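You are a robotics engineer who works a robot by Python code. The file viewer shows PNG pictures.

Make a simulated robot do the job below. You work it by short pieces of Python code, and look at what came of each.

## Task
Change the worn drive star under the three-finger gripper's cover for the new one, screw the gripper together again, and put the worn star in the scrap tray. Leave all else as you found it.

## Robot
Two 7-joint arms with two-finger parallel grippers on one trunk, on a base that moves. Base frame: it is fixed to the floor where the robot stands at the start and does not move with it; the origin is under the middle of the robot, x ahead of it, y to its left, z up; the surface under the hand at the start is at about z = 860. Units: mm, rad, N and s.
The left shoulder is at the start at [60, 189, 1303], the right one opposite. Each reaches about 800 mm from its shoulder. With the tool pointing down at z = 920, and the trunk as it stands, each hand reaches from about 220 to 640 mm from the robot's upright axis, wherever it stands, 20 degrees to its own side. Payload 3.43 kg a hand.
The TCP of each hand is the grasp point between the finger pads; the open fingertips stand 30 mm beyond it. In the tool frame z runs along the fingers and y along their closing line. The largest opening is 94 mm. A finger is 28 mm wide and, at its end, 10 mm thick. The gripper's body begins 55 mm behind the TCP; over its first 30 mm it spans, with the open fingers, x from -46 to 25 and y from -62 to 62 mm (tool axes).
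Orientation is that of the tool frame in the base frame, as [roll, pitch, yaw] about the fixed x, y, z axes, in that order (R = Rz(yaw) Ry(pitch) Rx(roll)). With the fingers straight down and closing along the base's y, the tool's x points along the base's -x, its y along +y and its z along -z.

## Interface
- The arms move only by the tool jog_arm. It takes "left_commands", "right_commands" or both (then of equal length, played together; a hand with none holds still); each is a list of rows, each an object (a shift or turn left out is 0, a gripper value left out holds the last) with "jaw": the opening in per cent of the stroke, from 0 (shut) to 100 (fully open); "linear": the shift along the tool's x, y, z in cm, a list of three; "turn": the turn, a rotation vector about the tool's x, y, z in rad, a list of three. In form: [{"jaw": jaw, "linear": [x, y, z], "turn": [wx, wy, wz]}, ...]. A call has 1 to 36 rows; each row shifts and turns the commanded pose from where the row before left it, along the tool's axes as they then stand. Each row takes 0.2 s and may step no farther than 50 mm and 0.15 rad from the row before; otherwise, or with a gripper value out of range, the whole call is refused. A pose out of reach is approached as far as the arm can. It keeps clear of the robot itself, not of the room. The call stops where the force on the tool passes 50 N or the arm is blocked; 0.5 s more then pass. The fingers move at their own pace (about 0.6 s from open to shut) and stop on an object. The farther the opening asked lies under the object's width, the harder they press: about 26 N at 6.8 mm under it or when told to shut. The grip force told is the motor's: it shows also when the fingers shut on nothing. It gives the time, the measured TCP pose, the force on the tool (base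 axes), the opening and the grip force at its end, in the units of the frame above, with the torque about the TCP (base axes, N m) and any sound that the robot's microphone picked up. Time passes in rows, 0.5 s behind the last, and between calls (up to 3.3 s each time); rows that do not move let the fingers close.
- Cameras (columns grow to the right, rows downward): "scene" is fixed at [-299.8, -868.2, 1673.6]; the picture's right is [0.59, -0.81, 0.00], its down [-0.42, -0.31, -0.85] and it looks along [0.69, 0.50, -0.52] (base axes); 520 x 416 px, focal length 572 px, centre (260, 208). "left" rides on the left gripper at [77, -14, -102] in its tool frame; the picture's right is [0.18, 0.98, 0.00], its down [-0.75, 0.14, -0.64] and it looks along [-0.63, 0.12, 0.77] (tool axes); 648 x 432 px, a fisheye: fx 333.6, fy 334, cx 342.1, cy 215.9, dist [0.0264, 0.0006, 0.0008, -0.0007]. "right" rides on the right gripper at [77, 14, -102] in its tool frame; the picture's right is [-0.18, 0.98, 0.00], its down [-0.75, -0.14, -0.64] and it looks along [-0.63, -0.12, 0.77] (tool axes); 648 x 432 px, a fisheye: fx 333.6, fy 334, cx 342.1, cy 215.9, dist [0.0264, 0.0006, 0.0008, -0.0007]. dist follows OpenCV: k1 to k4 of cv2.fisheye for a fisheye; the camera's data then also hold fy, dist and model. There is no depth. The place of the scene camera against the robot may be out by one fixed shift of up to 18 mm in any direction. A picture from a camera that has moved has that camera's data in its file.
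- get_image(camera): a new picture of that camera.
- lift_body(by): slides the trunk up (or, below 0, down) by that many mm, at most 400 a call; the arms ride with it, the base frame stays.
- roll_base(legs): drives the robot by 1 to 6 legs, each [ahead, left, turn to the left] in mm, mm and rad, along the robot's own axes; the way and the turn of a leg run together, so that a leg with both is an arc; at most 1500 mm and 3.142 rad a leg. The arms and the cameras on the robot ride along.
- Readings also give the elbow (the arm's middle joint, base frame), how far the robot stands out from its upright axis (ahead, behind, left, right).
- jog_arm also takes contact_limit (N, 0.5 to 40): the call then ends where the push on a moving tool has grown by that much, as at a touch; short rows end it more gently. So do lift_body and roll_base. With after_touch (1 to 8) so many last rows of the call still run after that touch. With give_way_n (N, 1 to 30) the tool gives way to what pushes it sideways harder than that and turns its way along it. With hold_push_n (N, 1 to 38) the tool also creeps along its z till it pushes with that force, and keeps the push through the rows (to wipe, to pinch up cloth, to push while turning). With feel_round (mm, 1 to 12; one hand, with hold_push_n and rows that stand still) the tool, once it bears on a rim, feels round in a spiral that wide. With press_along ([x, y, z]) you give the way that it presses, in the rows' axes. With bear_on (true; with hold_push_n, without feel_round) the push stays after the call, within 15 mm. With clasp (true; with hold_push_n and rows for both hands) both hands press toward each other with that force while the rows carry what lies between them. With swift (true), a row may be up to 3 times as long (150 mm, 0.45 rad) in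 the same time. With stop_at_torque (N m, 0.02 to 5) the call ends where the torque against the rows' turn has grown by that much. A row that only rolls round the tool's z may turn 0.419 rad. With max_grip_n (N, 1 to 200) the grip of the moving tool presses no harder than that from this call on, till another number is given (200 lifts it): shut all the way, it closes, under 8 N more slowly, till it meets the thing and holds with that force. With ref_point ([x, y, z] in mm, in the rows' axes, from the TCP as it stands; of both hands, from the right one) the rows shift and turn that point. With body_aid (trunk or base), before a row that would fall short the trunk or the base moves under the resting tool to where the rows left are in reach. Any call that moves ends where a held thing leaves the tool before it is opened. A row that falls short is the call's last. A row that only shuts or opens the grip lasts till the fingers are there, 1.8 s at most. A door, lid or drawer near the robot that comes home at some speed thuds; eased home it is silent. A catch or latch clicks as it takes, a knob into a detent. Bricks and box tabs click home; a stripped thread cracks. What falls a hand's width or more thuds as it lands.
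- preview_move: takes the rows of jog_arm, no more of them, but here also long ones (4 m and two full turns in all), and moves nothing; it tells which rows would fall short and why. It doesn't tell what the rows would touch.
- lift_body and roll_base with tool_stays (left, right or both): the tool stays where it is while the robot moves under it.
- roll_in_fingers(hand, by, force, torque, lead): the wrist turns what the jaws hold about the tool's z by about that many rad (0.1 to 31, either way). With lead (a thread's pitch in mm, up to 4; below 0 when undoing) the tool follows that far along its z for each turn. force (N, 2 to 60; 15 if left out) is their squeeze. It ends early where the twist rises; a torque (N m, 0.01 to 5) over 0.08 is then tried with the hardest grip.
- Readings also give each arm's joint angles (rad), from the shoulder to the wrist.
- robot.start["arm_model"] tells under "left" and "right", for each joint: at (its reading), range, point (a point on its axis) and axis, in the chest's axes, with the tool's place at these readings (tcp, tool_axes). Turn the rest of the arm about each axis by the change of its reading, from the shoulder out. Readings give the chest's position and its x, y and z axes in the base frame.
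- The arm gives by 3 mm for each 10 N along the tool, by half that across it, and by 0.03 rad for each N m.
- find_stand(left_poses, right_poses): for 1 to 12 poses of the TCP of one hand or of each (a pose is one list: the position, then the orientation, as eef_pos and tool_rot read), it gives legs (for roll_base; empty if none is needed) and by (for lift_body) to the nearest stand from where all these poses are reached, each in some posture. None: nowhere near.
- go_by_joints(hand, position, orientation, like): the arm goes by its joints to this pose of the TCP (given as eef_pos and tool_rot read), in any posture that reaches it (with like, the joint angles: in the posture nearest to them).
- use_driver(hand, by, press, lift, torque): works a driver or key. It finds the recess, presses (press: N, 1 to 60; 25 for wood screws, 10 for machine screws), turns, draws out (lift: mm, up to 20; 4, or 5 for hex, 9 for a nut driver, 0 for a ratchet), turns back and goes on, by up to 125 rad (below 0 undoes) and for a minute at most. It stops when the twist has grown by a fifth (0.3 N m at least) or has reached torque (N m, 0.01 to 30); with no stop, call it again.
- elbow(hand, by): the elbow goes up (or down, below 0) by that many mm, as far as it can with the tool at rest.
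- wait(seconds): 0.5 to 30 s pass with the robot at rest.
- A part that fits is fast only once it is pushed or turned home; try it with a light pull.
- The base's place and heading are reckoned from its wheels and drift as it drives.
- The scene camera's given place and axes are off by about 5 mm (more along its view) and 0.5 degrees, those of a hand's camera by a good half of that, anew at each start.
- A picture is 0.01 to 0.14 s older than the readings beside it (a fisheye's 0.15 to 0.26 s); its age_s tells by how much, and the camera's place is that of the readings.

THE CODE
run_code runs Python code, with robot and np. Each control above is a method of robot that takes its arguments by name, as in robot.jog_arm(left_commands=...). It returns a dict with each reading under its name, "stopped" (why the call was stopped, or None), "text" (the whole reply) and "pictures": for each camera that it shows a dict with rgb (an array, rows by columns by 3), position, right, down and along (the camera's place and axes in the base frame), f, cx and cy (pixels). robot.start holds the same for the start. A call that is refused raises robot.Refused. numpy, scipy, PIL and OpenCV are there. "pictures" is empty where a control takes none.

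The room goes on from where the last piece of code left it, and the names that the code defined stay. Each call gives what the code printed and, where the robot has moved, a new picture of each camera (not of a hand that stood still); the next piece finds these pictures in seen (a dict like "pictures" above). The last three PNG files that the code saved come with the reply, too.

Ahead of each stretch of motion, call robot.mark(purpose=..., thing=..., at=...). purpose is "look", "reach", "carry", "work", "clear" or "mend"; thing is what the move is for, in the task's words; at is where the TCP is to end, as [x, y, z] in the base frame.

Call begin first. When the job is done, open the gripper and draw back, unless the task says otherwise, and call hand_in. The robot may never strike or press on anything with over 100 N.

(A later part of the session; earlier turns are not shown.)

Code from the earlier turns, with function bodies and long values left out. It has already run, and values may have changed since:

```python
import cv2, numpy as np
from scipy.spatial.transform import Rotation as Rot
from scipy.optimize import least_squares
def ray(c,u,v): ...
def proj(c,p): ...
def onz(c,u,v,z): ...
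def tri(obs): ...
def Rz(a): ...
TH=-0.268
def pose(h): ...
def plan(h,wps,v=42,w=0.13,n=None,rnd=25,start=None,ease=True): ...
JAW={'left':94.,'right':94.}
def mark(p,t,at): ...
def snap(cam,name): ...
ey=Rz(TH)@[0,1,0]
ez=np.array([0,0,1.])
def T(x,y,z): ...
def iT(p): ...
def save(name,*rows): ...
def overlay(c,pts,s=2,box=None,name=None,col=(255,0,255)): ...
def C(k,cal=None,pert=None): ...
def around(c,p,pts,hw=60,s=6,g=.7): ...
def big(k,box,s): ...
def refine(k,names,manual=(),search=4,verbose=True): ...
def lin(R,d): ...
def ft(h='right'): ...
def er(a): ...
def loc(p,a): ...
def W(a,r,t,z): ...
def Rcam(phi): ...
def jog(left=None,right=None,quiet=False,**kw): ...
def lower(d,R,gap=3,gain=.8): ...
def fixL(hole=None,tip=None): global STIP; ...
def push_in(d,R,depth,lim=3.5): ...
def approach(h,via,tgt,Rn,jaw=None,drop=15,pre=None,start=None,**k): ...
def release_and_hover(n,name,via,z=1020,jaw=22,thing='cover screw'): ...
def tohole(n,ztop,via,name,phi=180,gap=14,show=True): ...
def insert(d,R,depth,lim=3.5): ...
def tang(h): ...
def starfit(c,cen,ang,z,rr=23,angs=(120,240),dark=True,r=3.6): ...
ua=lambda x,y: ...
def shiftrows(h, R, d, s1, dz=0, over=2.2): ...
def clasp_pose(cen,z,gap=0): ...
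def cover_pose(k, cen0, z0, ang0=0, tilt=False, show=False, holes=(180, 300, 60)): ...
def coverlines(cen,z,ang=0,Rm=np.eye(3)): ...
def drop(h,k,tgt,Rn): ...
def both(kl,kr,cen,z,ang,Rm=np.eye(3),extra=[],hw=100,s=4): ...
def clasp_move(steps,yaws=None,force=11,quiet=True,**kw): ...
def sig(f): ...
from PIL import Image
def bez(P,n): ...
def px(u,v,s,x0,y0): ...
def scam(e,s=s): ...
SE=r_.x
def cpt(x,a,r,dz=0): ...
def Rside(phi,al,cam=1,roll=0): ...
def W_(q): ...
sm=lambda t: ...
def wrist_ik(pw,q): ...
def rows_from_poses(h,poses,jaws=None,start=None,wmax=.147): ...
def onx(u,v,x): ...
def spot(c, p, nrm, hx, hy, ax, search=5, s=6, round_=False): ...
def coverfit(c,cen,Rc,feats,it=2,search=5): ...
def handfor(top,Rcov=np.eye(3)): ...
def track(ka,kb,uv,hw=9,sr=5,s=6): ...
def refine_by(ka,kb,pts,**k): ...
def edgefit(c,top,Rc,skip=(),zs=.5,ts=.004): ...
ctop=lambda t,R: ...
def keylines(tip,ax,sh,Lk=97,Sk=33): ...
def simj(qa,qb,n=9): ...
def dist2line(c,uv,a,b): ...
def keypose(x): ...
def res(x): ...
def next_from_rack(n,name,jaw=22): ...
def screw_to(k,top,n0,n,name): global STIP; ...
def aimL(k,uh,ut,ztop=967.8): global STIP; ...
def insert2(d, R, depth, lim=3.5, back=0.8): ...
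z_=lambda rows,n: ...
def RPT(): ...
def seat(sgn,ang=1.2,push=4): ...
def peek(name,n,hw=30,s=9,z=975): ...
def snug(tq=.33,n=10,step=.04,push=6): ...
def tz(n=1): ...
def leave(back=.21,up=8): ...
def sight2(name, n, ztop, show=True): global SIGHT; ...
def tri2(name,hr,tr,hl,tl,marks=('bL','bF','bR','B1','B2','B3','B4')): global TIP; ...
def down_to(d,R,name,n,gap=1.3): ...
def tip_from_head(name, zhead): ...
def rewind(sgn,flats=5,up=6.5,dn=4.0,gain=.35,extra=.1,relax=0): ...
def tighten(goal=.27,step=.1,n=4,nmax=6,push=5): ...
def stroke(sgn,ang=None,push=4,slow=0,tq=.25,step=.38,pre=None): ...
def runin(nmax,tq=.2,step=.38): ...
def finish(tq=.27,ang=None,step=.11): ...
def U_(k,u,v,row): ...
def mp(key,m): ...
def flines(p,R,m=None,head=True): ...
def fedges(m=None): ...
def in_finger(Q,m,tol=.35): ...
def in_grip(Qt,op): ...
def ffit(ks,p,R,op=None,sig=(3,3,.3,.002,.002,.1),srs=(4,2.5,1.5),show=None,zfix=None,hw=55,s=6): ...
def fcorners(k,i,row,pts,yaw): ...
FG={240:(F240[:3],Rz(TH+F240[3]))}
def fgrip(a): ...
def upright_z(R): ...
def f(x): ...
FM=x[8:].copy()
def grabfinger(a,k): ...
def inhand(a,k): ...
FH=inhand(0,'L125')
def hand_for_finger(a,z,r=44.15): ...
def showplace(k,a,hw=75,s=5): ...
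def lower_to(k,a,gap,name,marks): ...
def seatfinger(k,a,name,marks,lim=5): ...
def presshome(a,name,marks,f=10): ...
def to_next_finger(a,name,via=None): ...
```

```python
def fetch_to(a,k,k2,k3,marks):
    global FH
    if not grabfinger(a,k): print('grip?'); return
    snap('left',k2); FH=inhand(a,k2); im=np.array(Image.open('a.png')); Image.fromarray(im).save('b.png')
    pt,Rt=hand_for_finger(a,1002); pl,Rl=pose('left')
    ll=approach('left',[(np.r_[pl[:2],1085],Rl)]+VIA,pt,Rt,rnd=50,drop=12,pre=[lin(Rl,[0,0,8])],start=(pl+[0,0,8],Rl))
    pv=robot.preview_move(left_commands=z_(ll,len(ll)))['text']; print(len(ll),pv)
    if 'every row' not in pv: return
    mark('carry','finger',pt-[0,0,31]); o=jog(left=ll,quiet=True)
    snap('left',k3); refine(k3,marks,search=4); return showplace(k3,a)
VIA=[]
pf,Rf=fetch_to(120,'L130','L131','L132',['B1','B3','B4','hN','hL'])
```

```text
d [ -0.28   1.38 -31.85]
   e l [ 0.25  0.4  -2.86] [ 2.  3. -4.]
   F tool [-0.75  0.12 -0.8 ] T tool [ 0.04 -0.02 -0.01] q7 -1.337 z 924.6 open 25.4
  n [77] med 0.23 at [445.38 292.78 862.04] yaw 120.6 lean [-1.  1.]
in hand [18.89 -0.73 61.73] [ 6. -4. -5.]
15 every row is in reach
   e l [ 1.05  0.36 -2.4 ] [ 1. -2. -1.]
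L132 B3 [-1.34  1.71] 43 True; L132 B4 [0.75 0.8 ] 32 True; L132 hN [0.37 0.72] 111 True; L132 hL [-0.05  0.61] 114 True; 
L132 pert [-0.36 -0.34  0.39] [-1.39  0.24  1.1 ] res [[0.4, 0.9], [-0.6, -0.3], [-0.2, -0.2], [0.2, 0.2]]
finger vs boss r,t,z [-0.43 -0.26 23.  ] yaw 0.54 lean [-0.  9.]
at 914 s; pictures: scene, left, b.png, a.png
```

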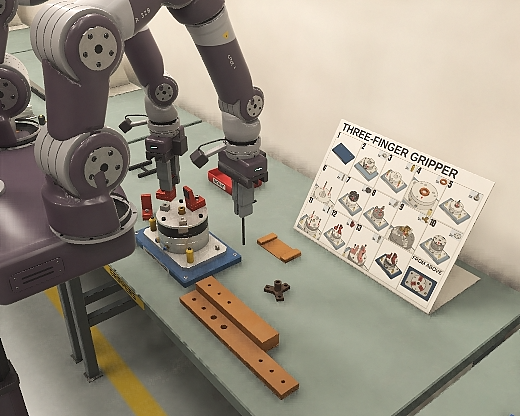

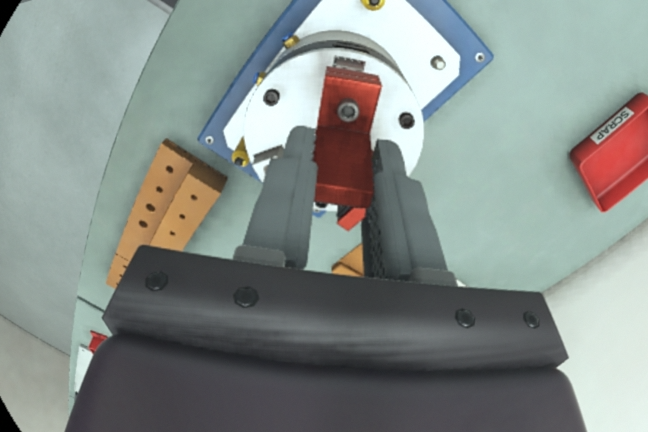

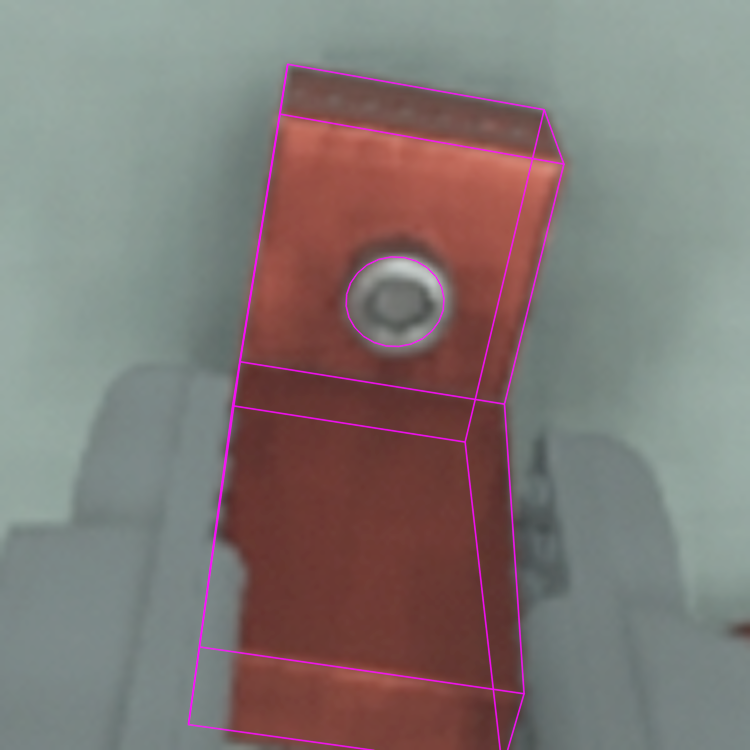

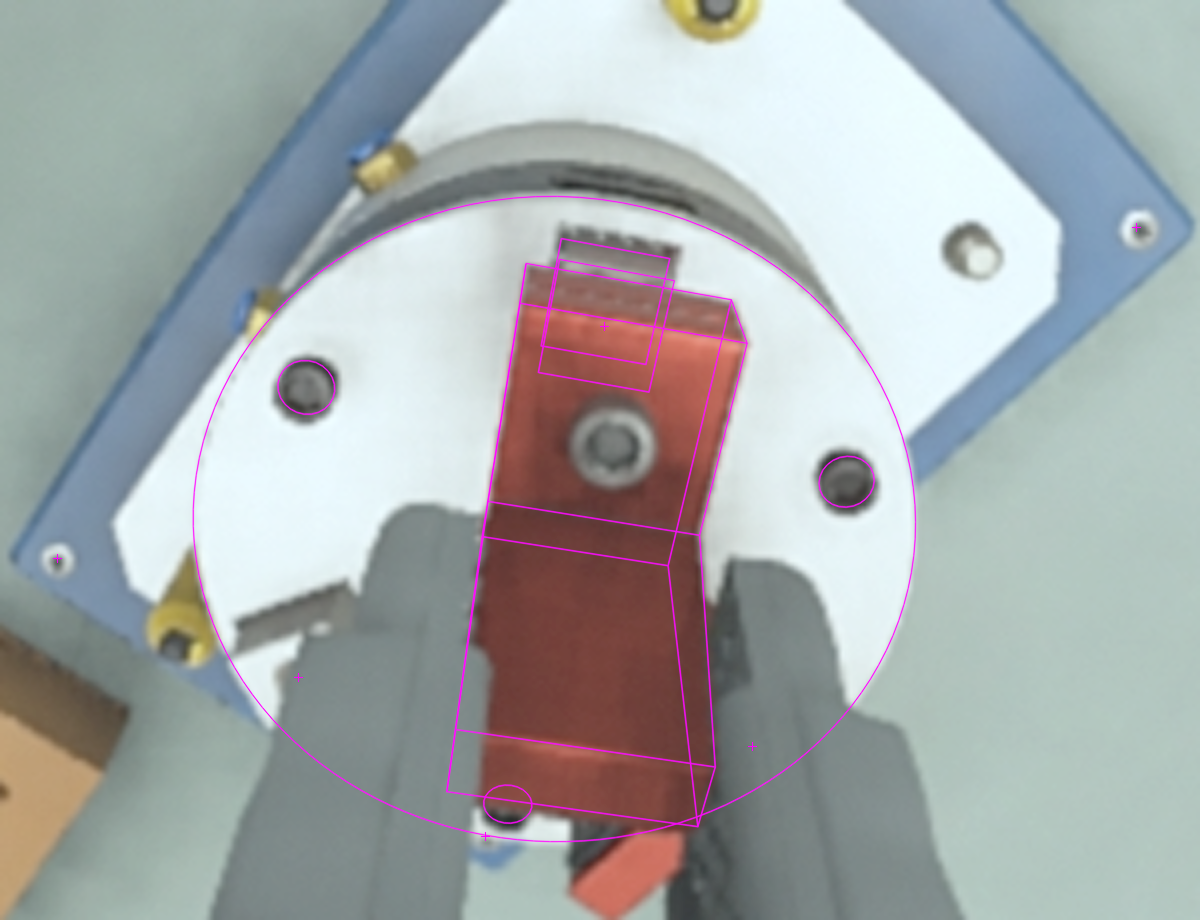

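```python
FH=(FH[0]-np.array([.4,0,0]),FH[1])   # bias seen on the first, seated finger
MK=['B2','B4','hN','hL']
pf,Rf=lower_to('L132',120,3,'L133',MK)
e=loc(pf,120)[:2]-[44.15,0]
if np.linalg.norm(e)<.8: pf,Rf=seatfinger('L133',120,'L134',MK)
```

```text
e l [-0.16  1.64 -3.4 ] [ 1. -2. -1.]
L133 B2 [-1.28  1.56] 36 True; L133 B4 [-0.87  1.01] 26 True; L133 hN [-1.39  1.21] 107 True; L133 hL [-2.37  1.08] 105 True; 
L133 pert [ 1.14 -1.1   0.77] [-0.46  0.79  0.29] res [[-0.0, -0.0], [-0.7, -0.4], [-0.0, -0.0], [0.6, 0.8]]
finger vs boss r,t,z [ 0.72 -0.84  2.6 ] yaw 0.52 lean [0. 8.]
at 915 s; pictures: scene, left, a.png
```

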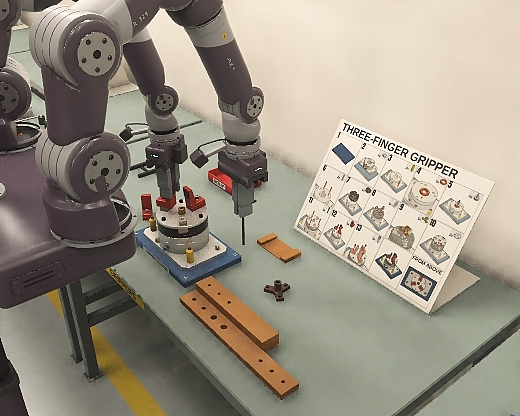

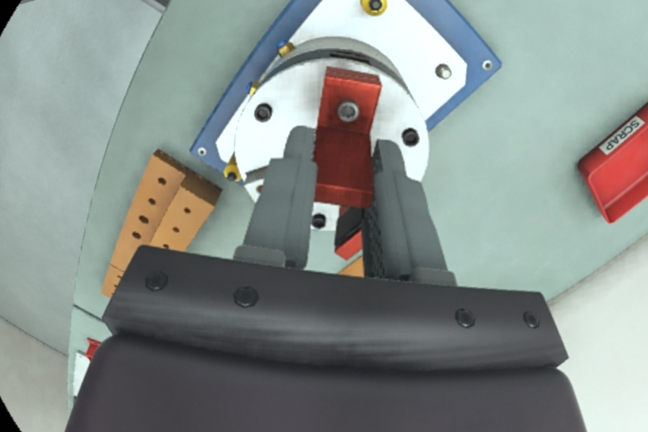

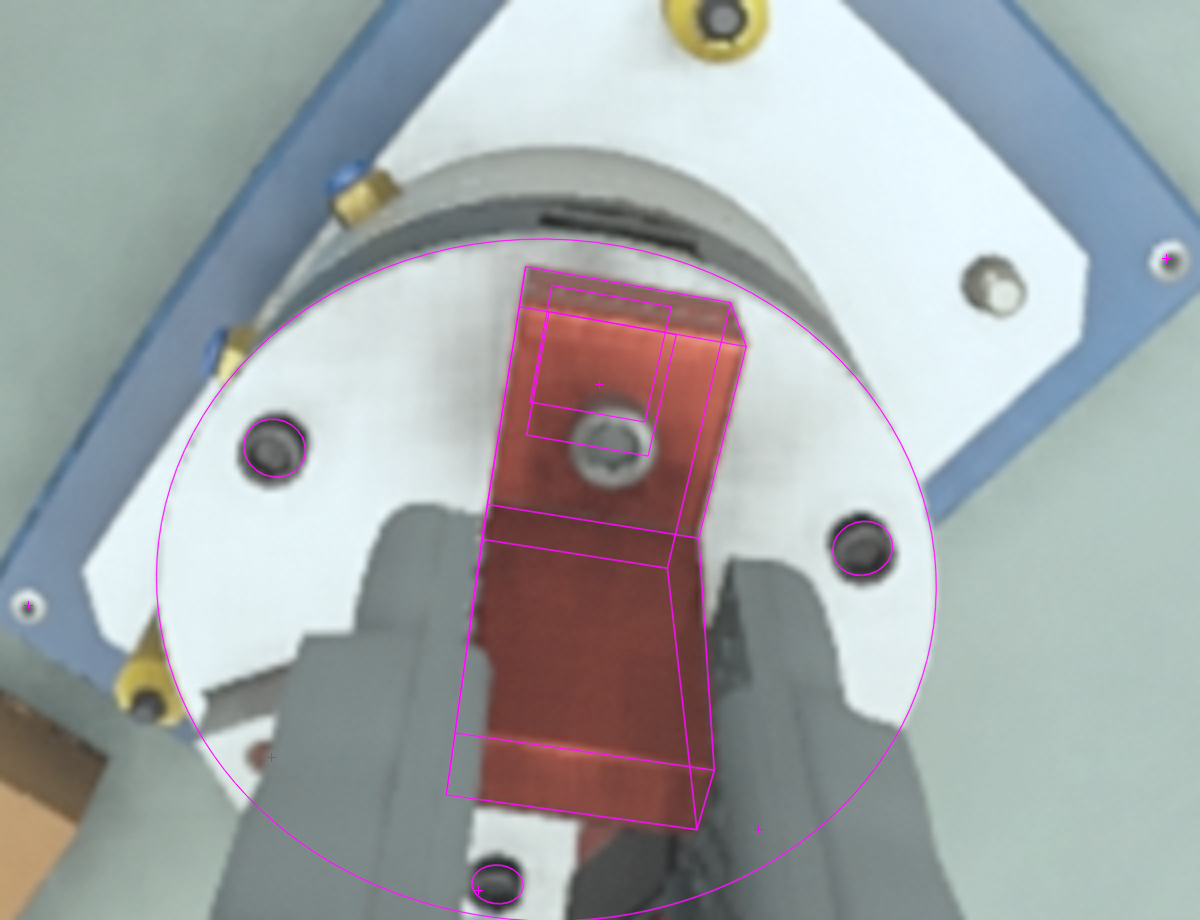

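```python
def seatfinger(k,a,name,marks,lim=7):
    pt,Rt=C(k)['tool']; pf=pt+Rt@FH[0]; d=W(a,44.15,0,973)-pf; h=-d[2]+3.5; z0=pose('left')[0][2]
    rows=[lin(Rt,[d[0],d[1],-.3])]+[lin(Rt,[0,0,-(h-.3)/6])]*6
    o=jog(left=rows,contact_limit=lim,quiet=True); print(o['stopped'] and o['stopped'][:30],'went',round(z0-pose('left')[0][2],1),'of',round(-d[2],1),[l_ for l_ in o['text'].split('\n') if 'heard' in l_]); ft('left')
    snap('left',name); refine(name,marks,search=4,verbose=False); return showplace(name,a)
pf,Rf=seatfinger('L133',120,'L134',MK)
snap('right','R134'); refine('R134',['B3','bR','hR','nutR'],search=5,verbose=False)
save('b.png',around(C('R134'),W(120,40,0,985),flines(W(120,44.15,0,970.9),Rz(TH+np.radians(120)),head=False),40,9))
```

```text
stopped in row 7 (left hand):  went 10.0 of 9.6 []
   F tool [ 0.44  3.02 -0.49] T tool [-0.12  0.03  0.04] q7 -0.737 z 1033.7 open 25.4
finger vs boss r,t,z [-0.43  0.81 -7.28] yaw 0.49 lean [-1.  6.]
at 917 s; pictures: scene, left, a.png, b.png
```

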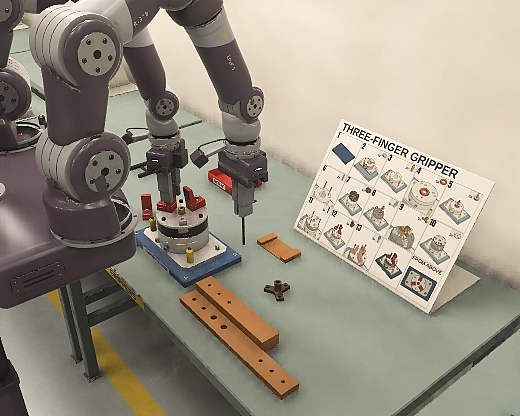

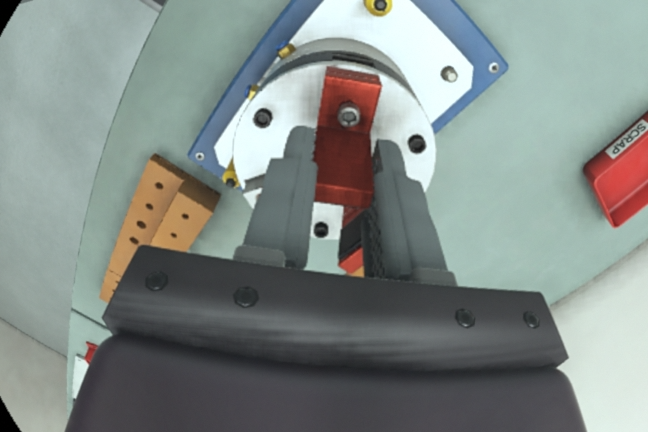

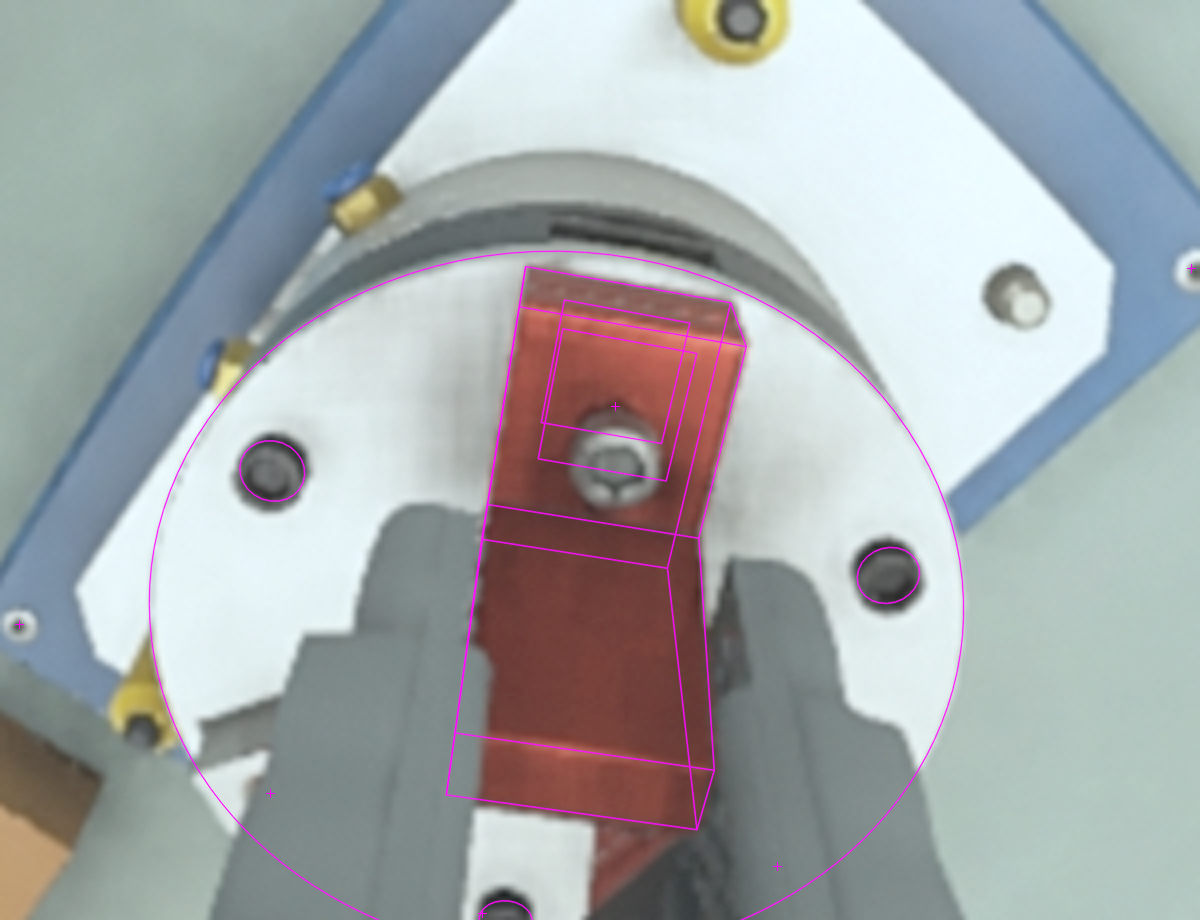

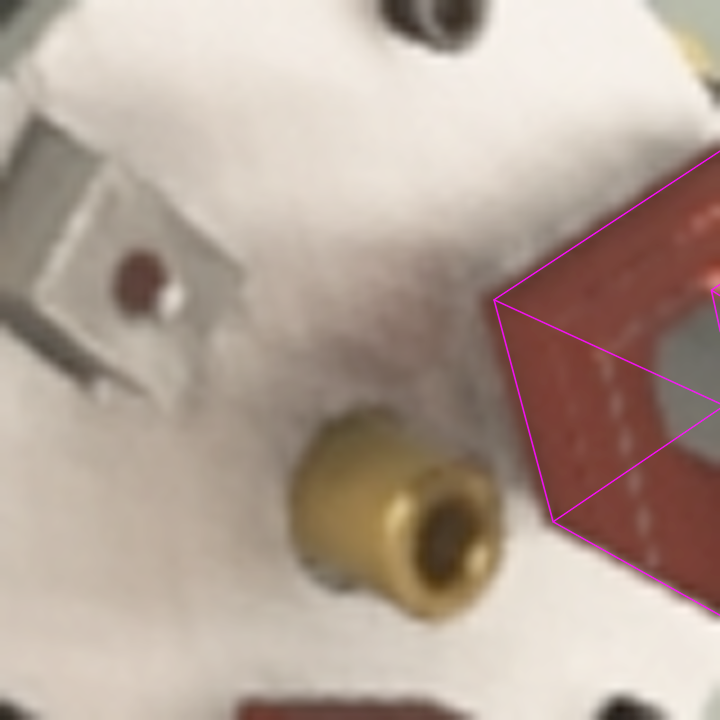

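```python
to_next_finger(240,'L135')
```

```text
25 every row is in reach
   e l [-0.65  0.28 -0.1 ] [ 4.  3. -1.]
  n [125] med 0.39 at [515.96 263.8  862.19] yaw -119.8 lean [ 1. -1.]
at 922 s; pictures: scene, left, a.png
```

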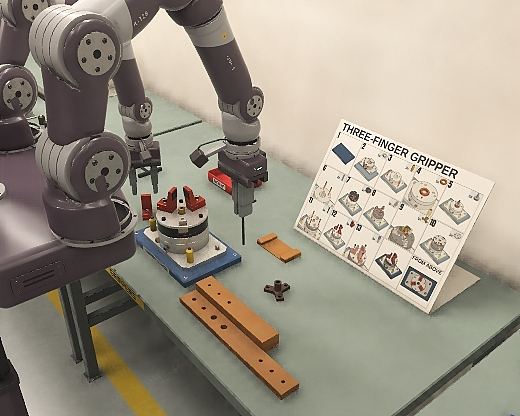

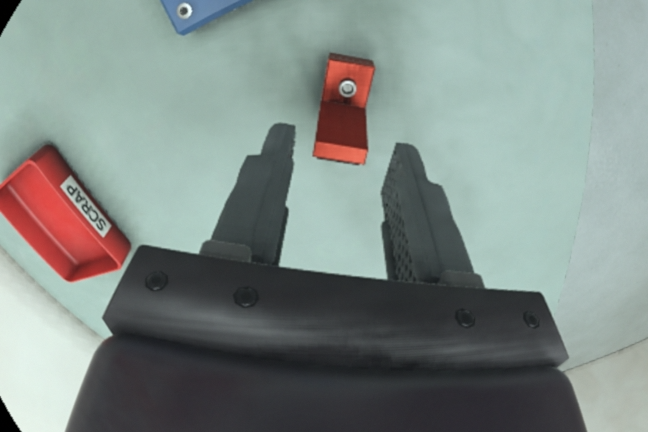

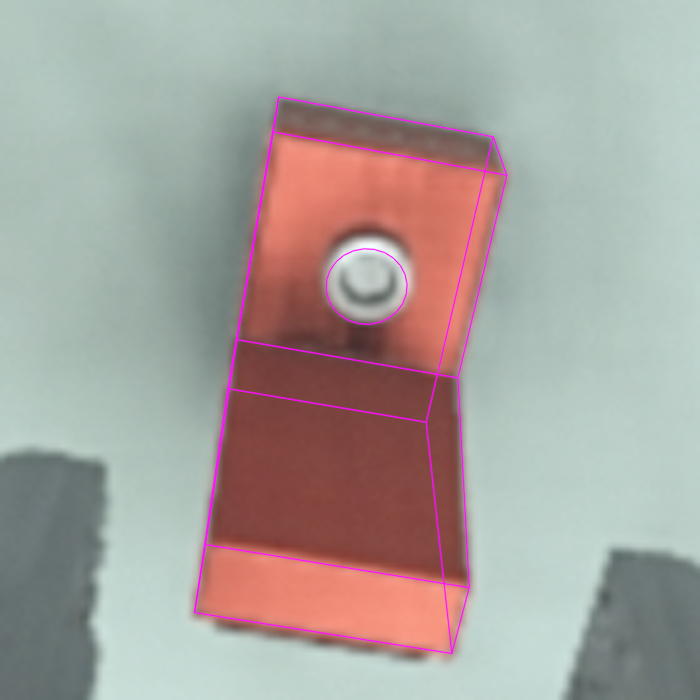

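```python
a=240
if grabfinger(a,'L135'):
    snap('left','L136'); FH=inhand(a,'L136'); Image.open('a.png').save('b.png'); FH=(FH[0]-np.array([.3,0,0]),FH[1])
    pt,Rt=hand_for_finger(a,1002); pl,Rl=pose('left')
    ll=[lin(Rl,[0,0,8])]+plan('left',[(np.r_[pl[:2],1122],Rl,None),(np.r_[pt[:2],1118],Rt,None),(pt+[0,0,12],Rt,None)],rnd=40,start=(pl+[0,0,8],Rl))+[lin(Rt,[0,0,-12*f_]) for f_ in(.45,.35,.2)]+[{}]
    p,R=pl,Rl
    for r_ in ll[:-1]:
        p=p+R@np.array(r_['linear'])*10; R=R@Rot.from_rotvec(r_.get('turn',[0,0,0])).as_matrix(); print(iT(p+R@FH[0]).round(),end='')
    pv=robot.preview_move(left_commands=z_(ll,len(ll)))['text']; print(len(ll),pv)
```

```text
d [  0.06   0.08 -35.34]
   e l [ 0.17  1.21 -0.97] [-5.  1. -5.]
   F tool [-0.06  0.63 -1.1 ] T tool [-0.01 -0.06  0.03] q7 0.71 z 923.0 open 25.4
  n [79] med 0.23 at [516.33 264.6  861.92] yaw -119.9 lean [ 0. -1.]
in hand [17.98 -0.12 61.33] [-7. -7. -2.]
[516. 265. 870.][516. 265. 893.][516. 265. 935.][516. 265. 976.][ 516.  265. 1017.][ 515.  251. 1054.][ 510.  211. 1060.][ 506.  169. 1059.][ 501.  129. 1058.][ 496.   88. 1058.][ 492.   48. 1055.][ 491.   38. 1028.][ 491.   38. 1014.][ 491.   38. 1009.][ 491.   38. 1004.][ 491.   38. 1002.]17 every row is in reach
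at 924 s; pictures: scene, left, a.png, b.png
```

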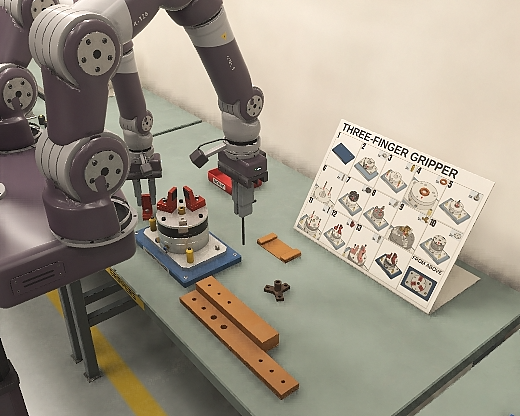

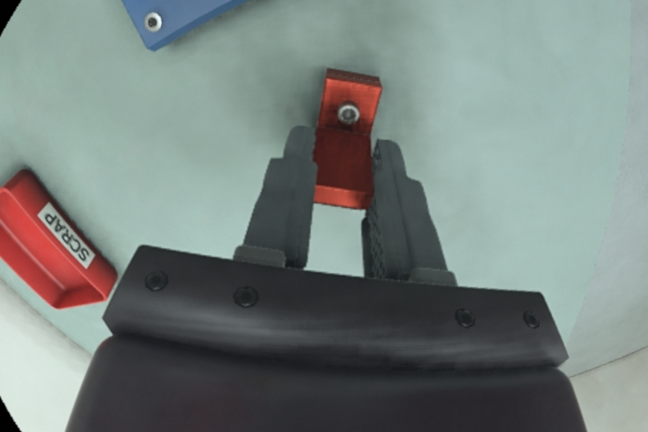

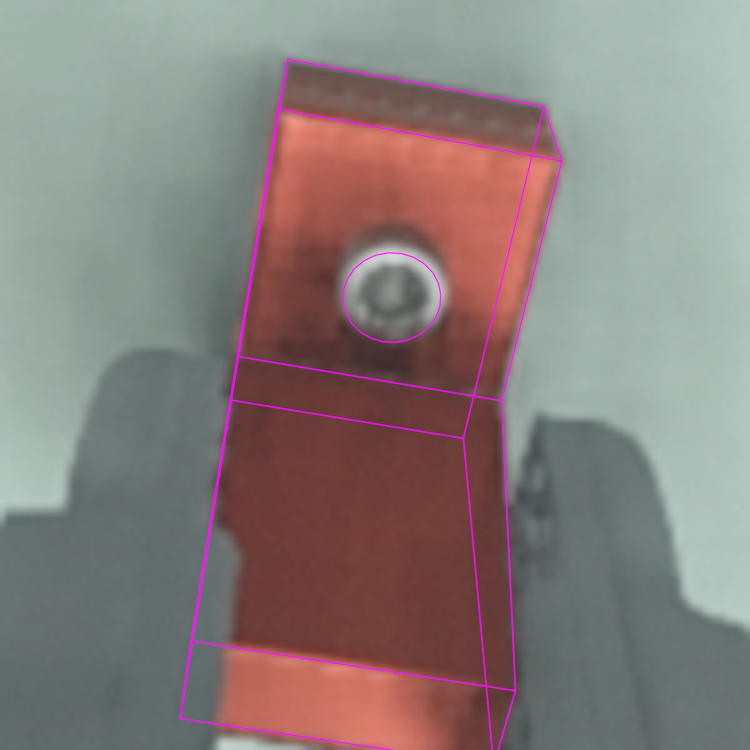

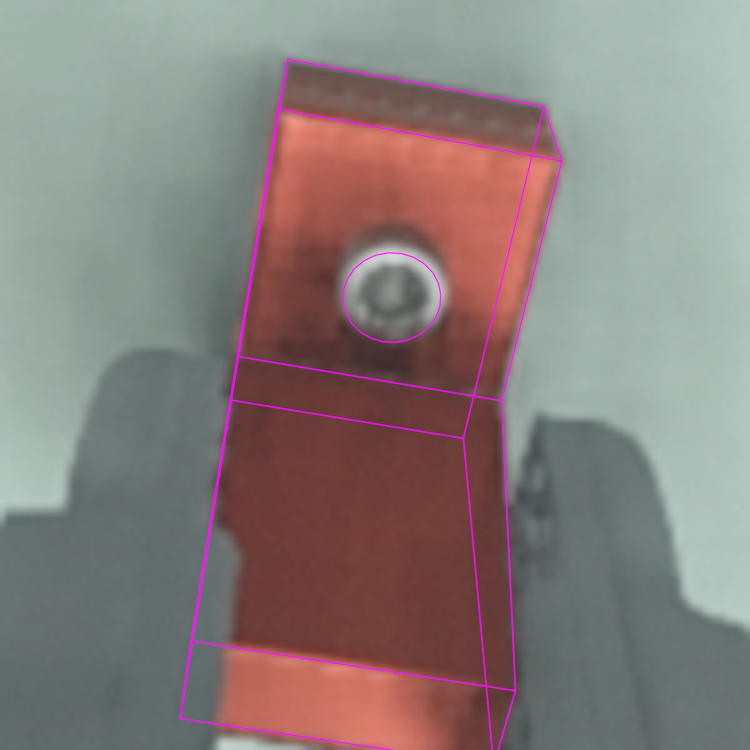

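```python
mark('carry','finger',pt-[0,0,31]); o=jog(left=ll,quiet=True)
MK=['B1','B3','hN','hR']
snap('left','L137'); refine('L137',MK,search=4); pf,Rf=showplace('L137',240)
```

```text
L137 B1 [-3.25  2.16] 9 False; 
finger vs boss r,t,z [-141.87  -59.22   78.68] yaw -359.97 lean [  0. -17.]
at 926 s; pictures: scene, left, a.png
```

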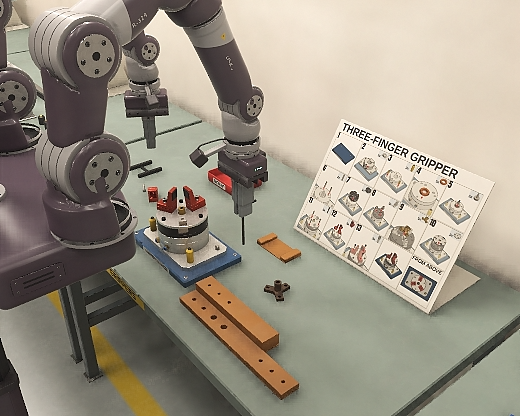

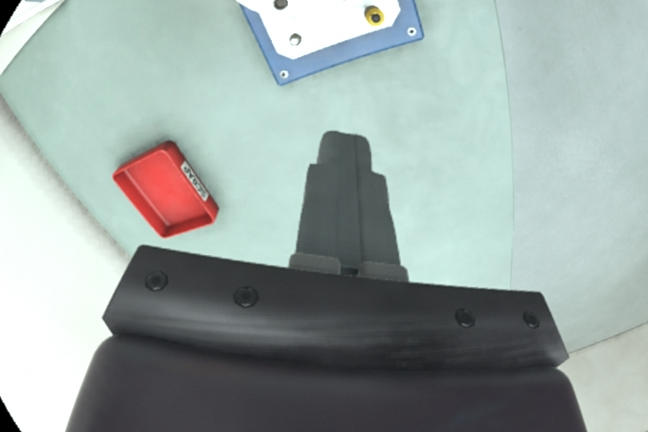

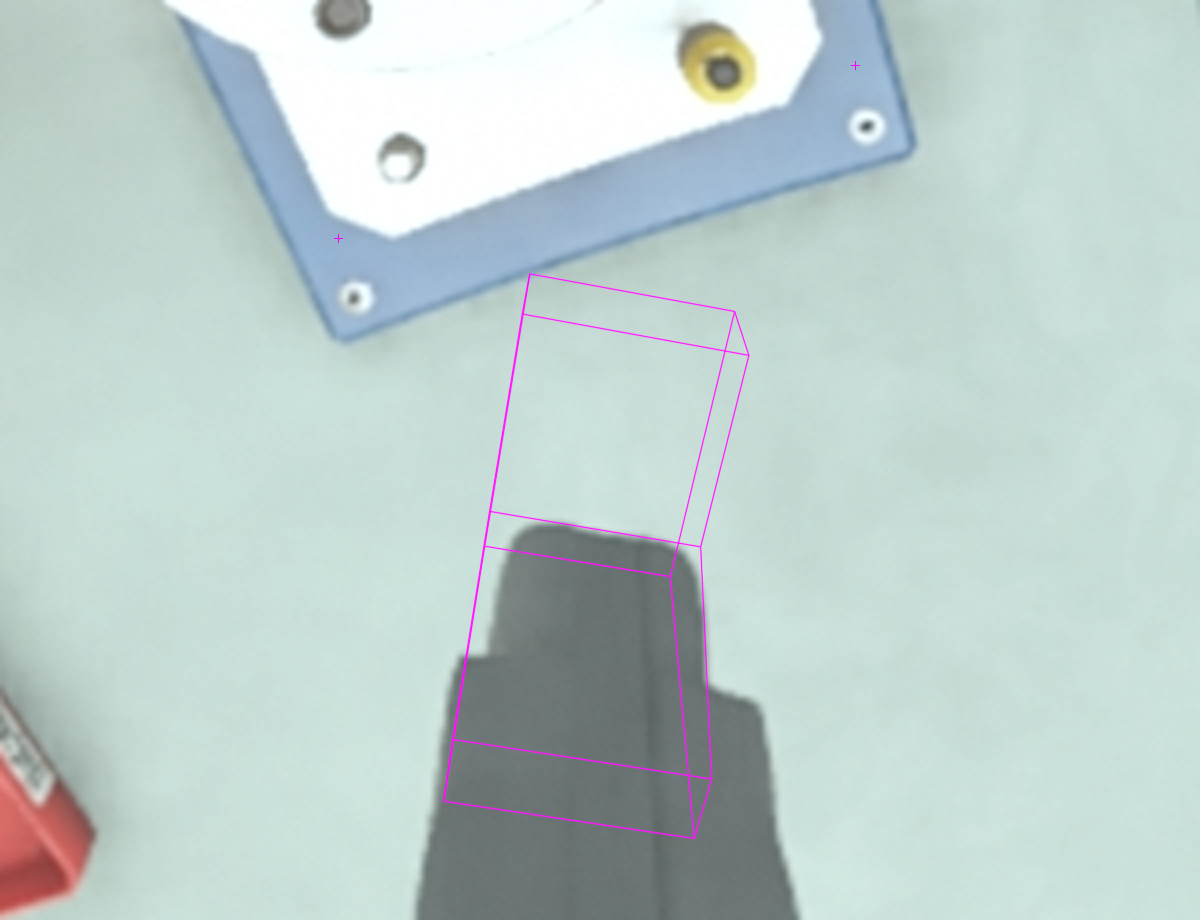

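```python
print(o['text']); print(iT(pose('left')[0]))
acc=np.mean([robot.get_image(camera='scene')['pictures']['scene']['rgb'].astype(float) for _ in range(8)],axis=0).astype(np.uint8)
s=snap('scene','S137'); s['rgb']=acc; cs=scam(SE,s)
save('a.png',cv2.resize(acc[150:250,120:230],None,fx=10,fy=10,interpolation=cv2.INTER_CUBIC))
snap('left','L138'); save('b.png',big('L138',(0,0,648,432),2))
print([r_.get('jaw') for r_ in ll])
```

```text
t: 926.4
left_eef_pos: [554.9, 60.9, 1119.9]
left_tool_rot: [3.14, 0.007, -2.364]
left_contact_force: [-0.7, -1.0, -0.6]
left_wrist_torque: [0.01, 0.01, -0.02]
left_opening: 0.1
left_finger_force: 19.4
left_joint angles: [0.052, -0.019, 0.873, 1.754, -0.016, 0.531, 1.016]
left_elbow: [393.0, 93.6, 1542.8]
right_eef_pos: [462.4, -282.1, 1104.0]
right_tool_rot: [3.138, 0.003, 2.877]
right_contact_force: [0.8, -0.6, -0.5]
right_wrist_torque: [-0.03, 0.0, 0.0]
right_opening: 4.5
right_finger_force: 26.1
right_joint angles: [-0.124, 0.11, 0.77, 1.801, 0.014, 0.456, 0.101]
right_elbow: [310.0, -263.1, 1536.5]
left joints allow a turn about the tool's z of: [4.014, -1.92]
trunk travel left (down, up): [-876.0, 114.0]
robot x, y, heading: [144.1, -40.8, -0.275]
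stands out: [422.0, 248.0, 260.0, 262.0]
chest position: [146.7, -38.5, 1303.2]
chest axes: [[0.962, -0.273, -0.0013], [0.273, 0.962, -0.0016], [0.0017, 0.0012, 1.0]]
stopped in row 9 (left hand): the held thing left the tool; the commanded pose is now the measured one
[ 518.96  205.67 1119.9 ]
[None, None, None, None, None, None, None, None, None, None, None, None, None, None, None, None, None]
at 926 s; pictures: a.png, b.png
```

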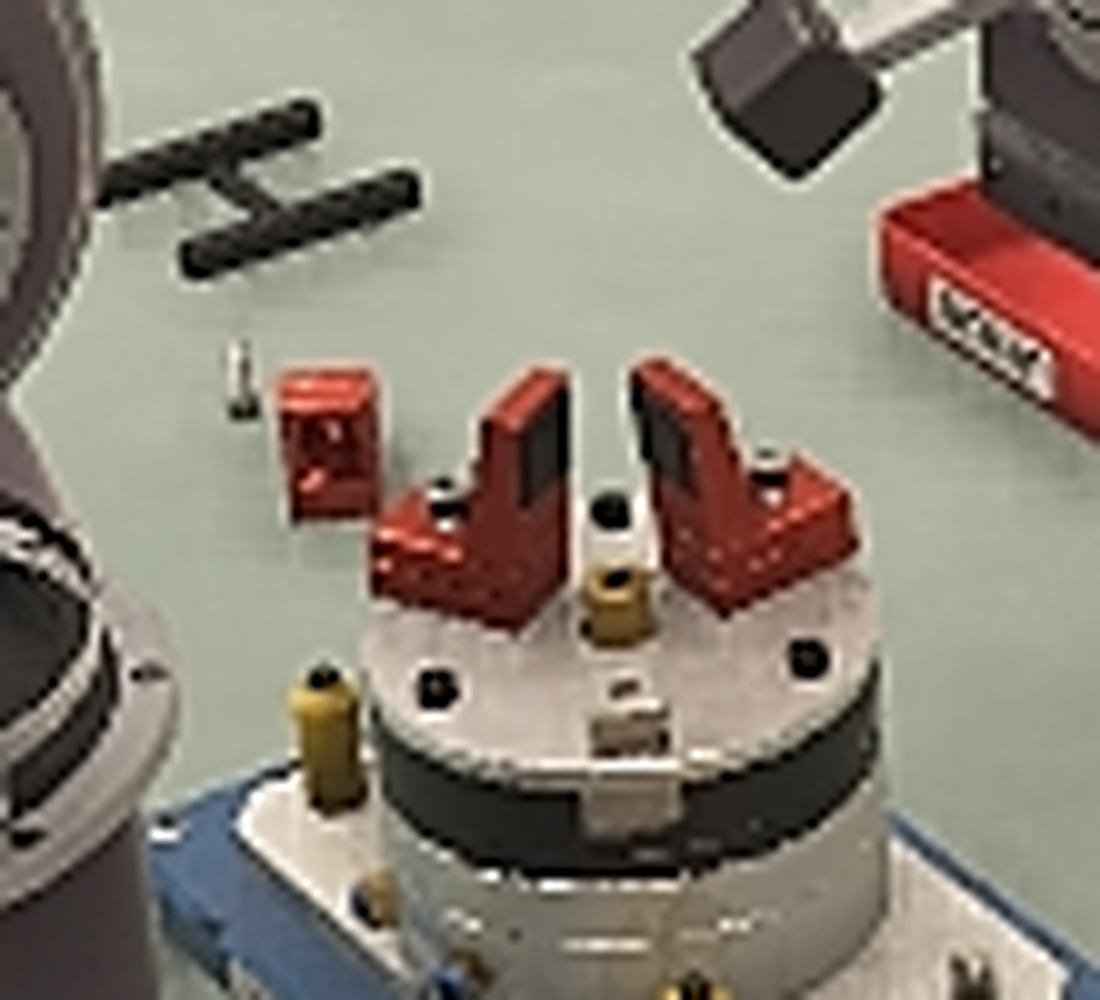

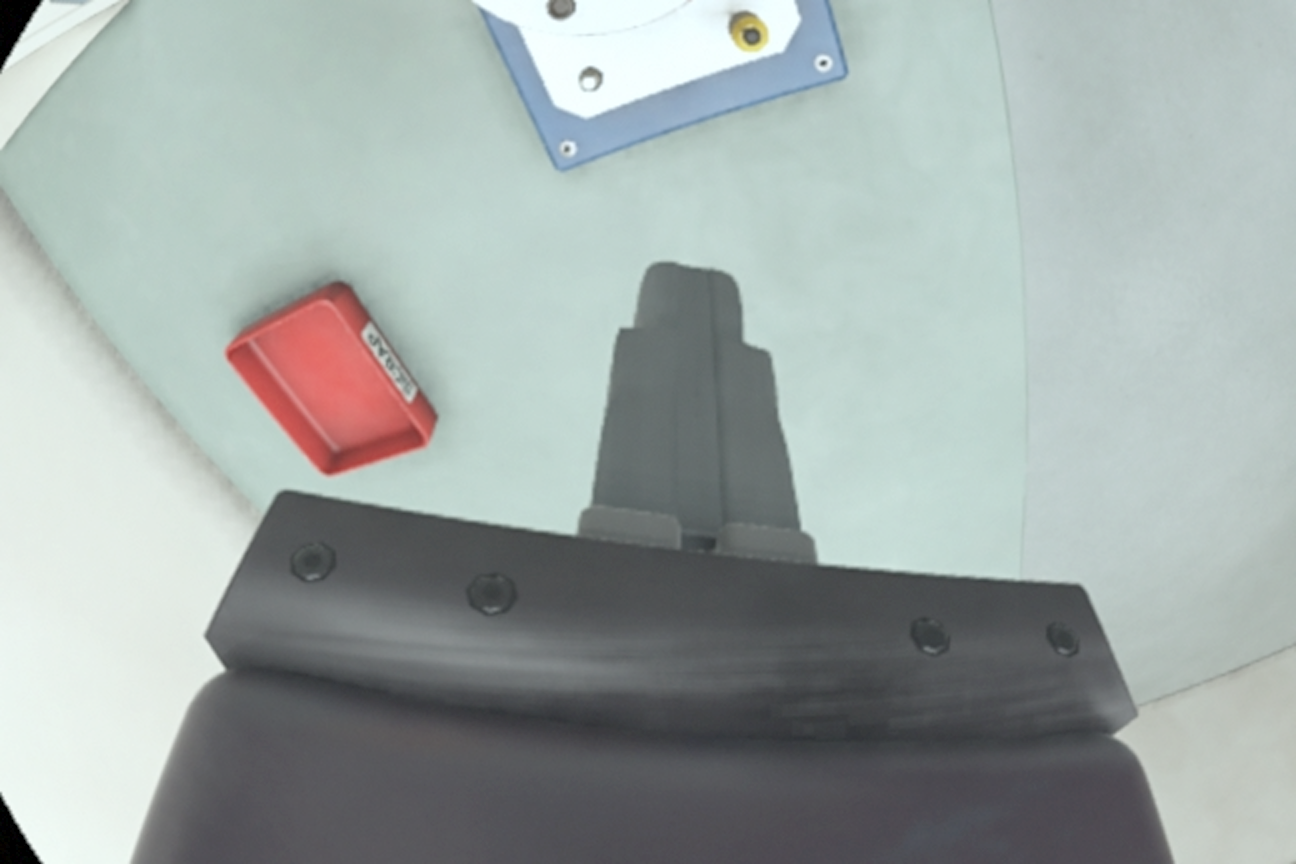

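```python
g=lambda u,v,z:onz(cs,*px(u,v,10,120,150),z)
for nm,a_ in dict(b1=(292,522,862),b2=(380,518,862),t1=(280,408,899.5),t2=(375,405,899.5),o1=(282,371,899.5),o2=(368,368,899.5),head=(243,405,866),tip=(238,345,864.5)).items(): print(nm,iT(g(*a_)).round(1))
print(o['text'].count('heard'))
```

```text
b1 [558.1 332.5 862. ]
b2 [578.1 318.8 862. ]
t1 [557.8 330.4 899.5]
t2 [578.8 315.2 899.5]
o1 [568.5 348.3 899.5]
o2 [587.8 334.6 899.5]
head [576.9 392.9 866. ]
tip [594.4 427.6 864.5]
0
at 926 s; pictures: none, as the robot has not moved
```

```python
mark('mend','finger screw',T(590,385,975))
pl,Rl=pose('left'); JAW['left']=0
ll=approach('left',[],T(592,392,975),Rcam(236),jaw=60,drop=12)
print(robot.preview_move(left_commands=z_(ll,len(ll)))['text'])
o=jog(left=ll); snap('left','L139'); save('a.png',big('L139',(230,0,470,200),5))
```

```text
every row is in reach
t 929.6 stopped: None
  left [673.2, 218.1, 976.0] [-3.137, 0.0, -2.43] F [0.3, 0.2, 0.4] T [-0.02, -0.02, 0.0] open 59.9 0.0 q [0.497, 0.724, 0.768, 1.14, 0.009, 0.504, 0.483]
  > left joints allow a turn about the tool's z of: [3.491, -2.443]
   e l [-0.59 -3.42  1.  ] [-3. -4.  2.]
at 930 s; pictures: scene, left, a.png
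```

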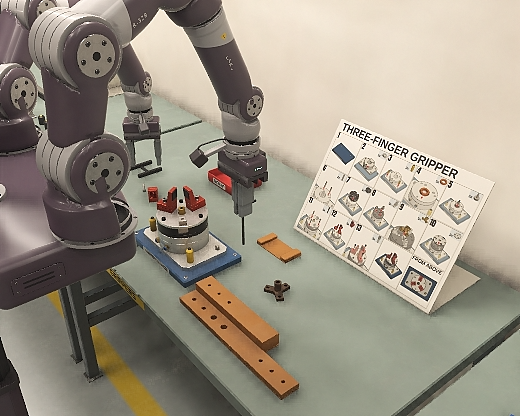

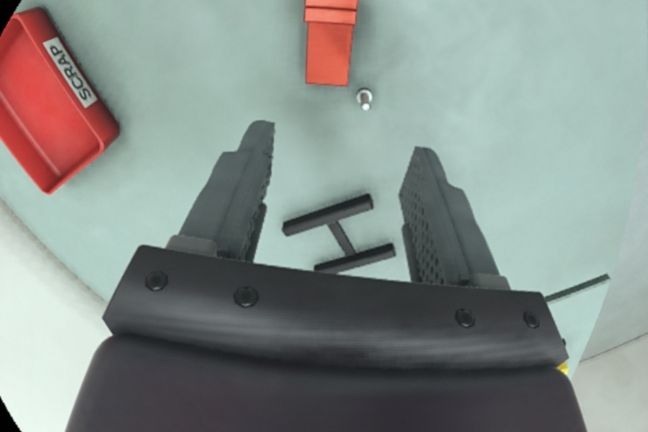

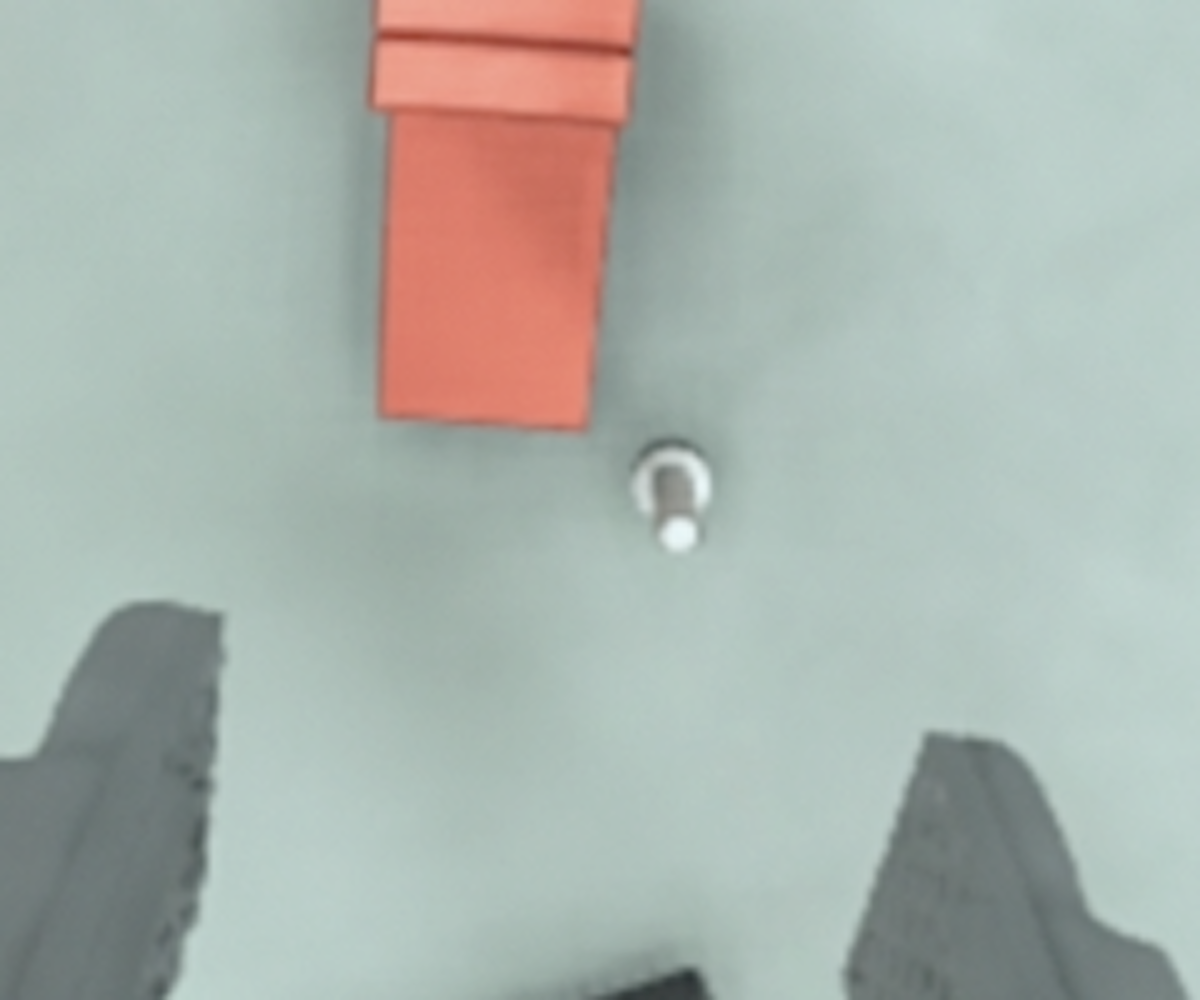

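```python
c=C('L139')
uh=px(671,484,5,230,0); ut=px(679,534,5,230,0)
ph_=onz(c,*uh,867); o_,d_=ray(c,*ut); t_=((ph_-o_)[:2]@d_[:2])/(d_[:2]@d_[:2]); print('head',iT(ph_),'tip',iT(o_+t_*d_))
print(tri([(c,*ut),(cs,*px(238,343,10,120,150))]), iT(tri([(c,*ut),(cs,*px(238,343,10,120,150))])[0]))
def Rlying(psi,tilt):
    z=er(psi)*np.cos(tilt)+ez*np.sin(tilt); x=-er(psi)*np.sin(tilt)+ez*np.cos(tilt); return np.c_[x,np.cross(z,x),z]
pts={(3,1,2):(379,417),(3,-1,2):(589,431),(2,1,1):(371,106),(2,-1,1):(627,125)}
pts2={(0,1,0):(380,518),(0,-1,0):(292,522),(2,1,0):(375,405),(2,-1,0):(280,408),(2,1,1):(368,368),(2,-1,1):(282,371)}
def f(x):
    R=Rlying(x[3],x[4]); return np.r_[np.ravel([(proj(c,x[:3]+R@mp(k_,FM))-px(*uv,5,230,0))/.3 for k_,uv in pts.items()]),np.ravel([(proj(cs,x[:3]+R@mp(k_,FM))-px(*uv,10,120,150))/.7 for k_,uv in pts2.items()]),((x[:3]+R@mp((0,0,0),FM))[2]-862)/.8,(x[4]-.05)/.02]
r_=least_squares(f,np.r_[T(567,325,885.7),56,.05],x_scale=[1,1,1,1,.02]); print(iT(r_.x[:3]),r_.x[3:],r_.fun.round(1))
FL=(r_.x[:3],Rlying(*r_.x[3:]))
save('a.png',[overlay(c,flines(*FL,head=False),4,(270,0,420,150)),overlay(cs,flines(*FL,head=False),15,(135,175,175,215))])
print('screw in finger frame',FL[1].T@(ph_-FL[0]))
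```

```text
head [577.66 392.65 867.  ] tip [577.61 392.67 884.91]
(array([660.67, 225.18, 886.42]), [array([0., 0.]), array([0., 0.])]) [577.45 392.09 886.42]
[567.63 322.54 886.51] [61.79  0.09] [ 1.2 -0.4 -1.4 -0.   0.1  0.5  0.  -0.3  0.8 -0.6  0.3  0.1 -0.4 -0.3 -0.1  0.6  0.2 -0.1 -0.7  0.7  1.1  2.2]
screw in finger frame [-25.68 -24.31  64.4 ]
at 930 s; pictures: a.png
```

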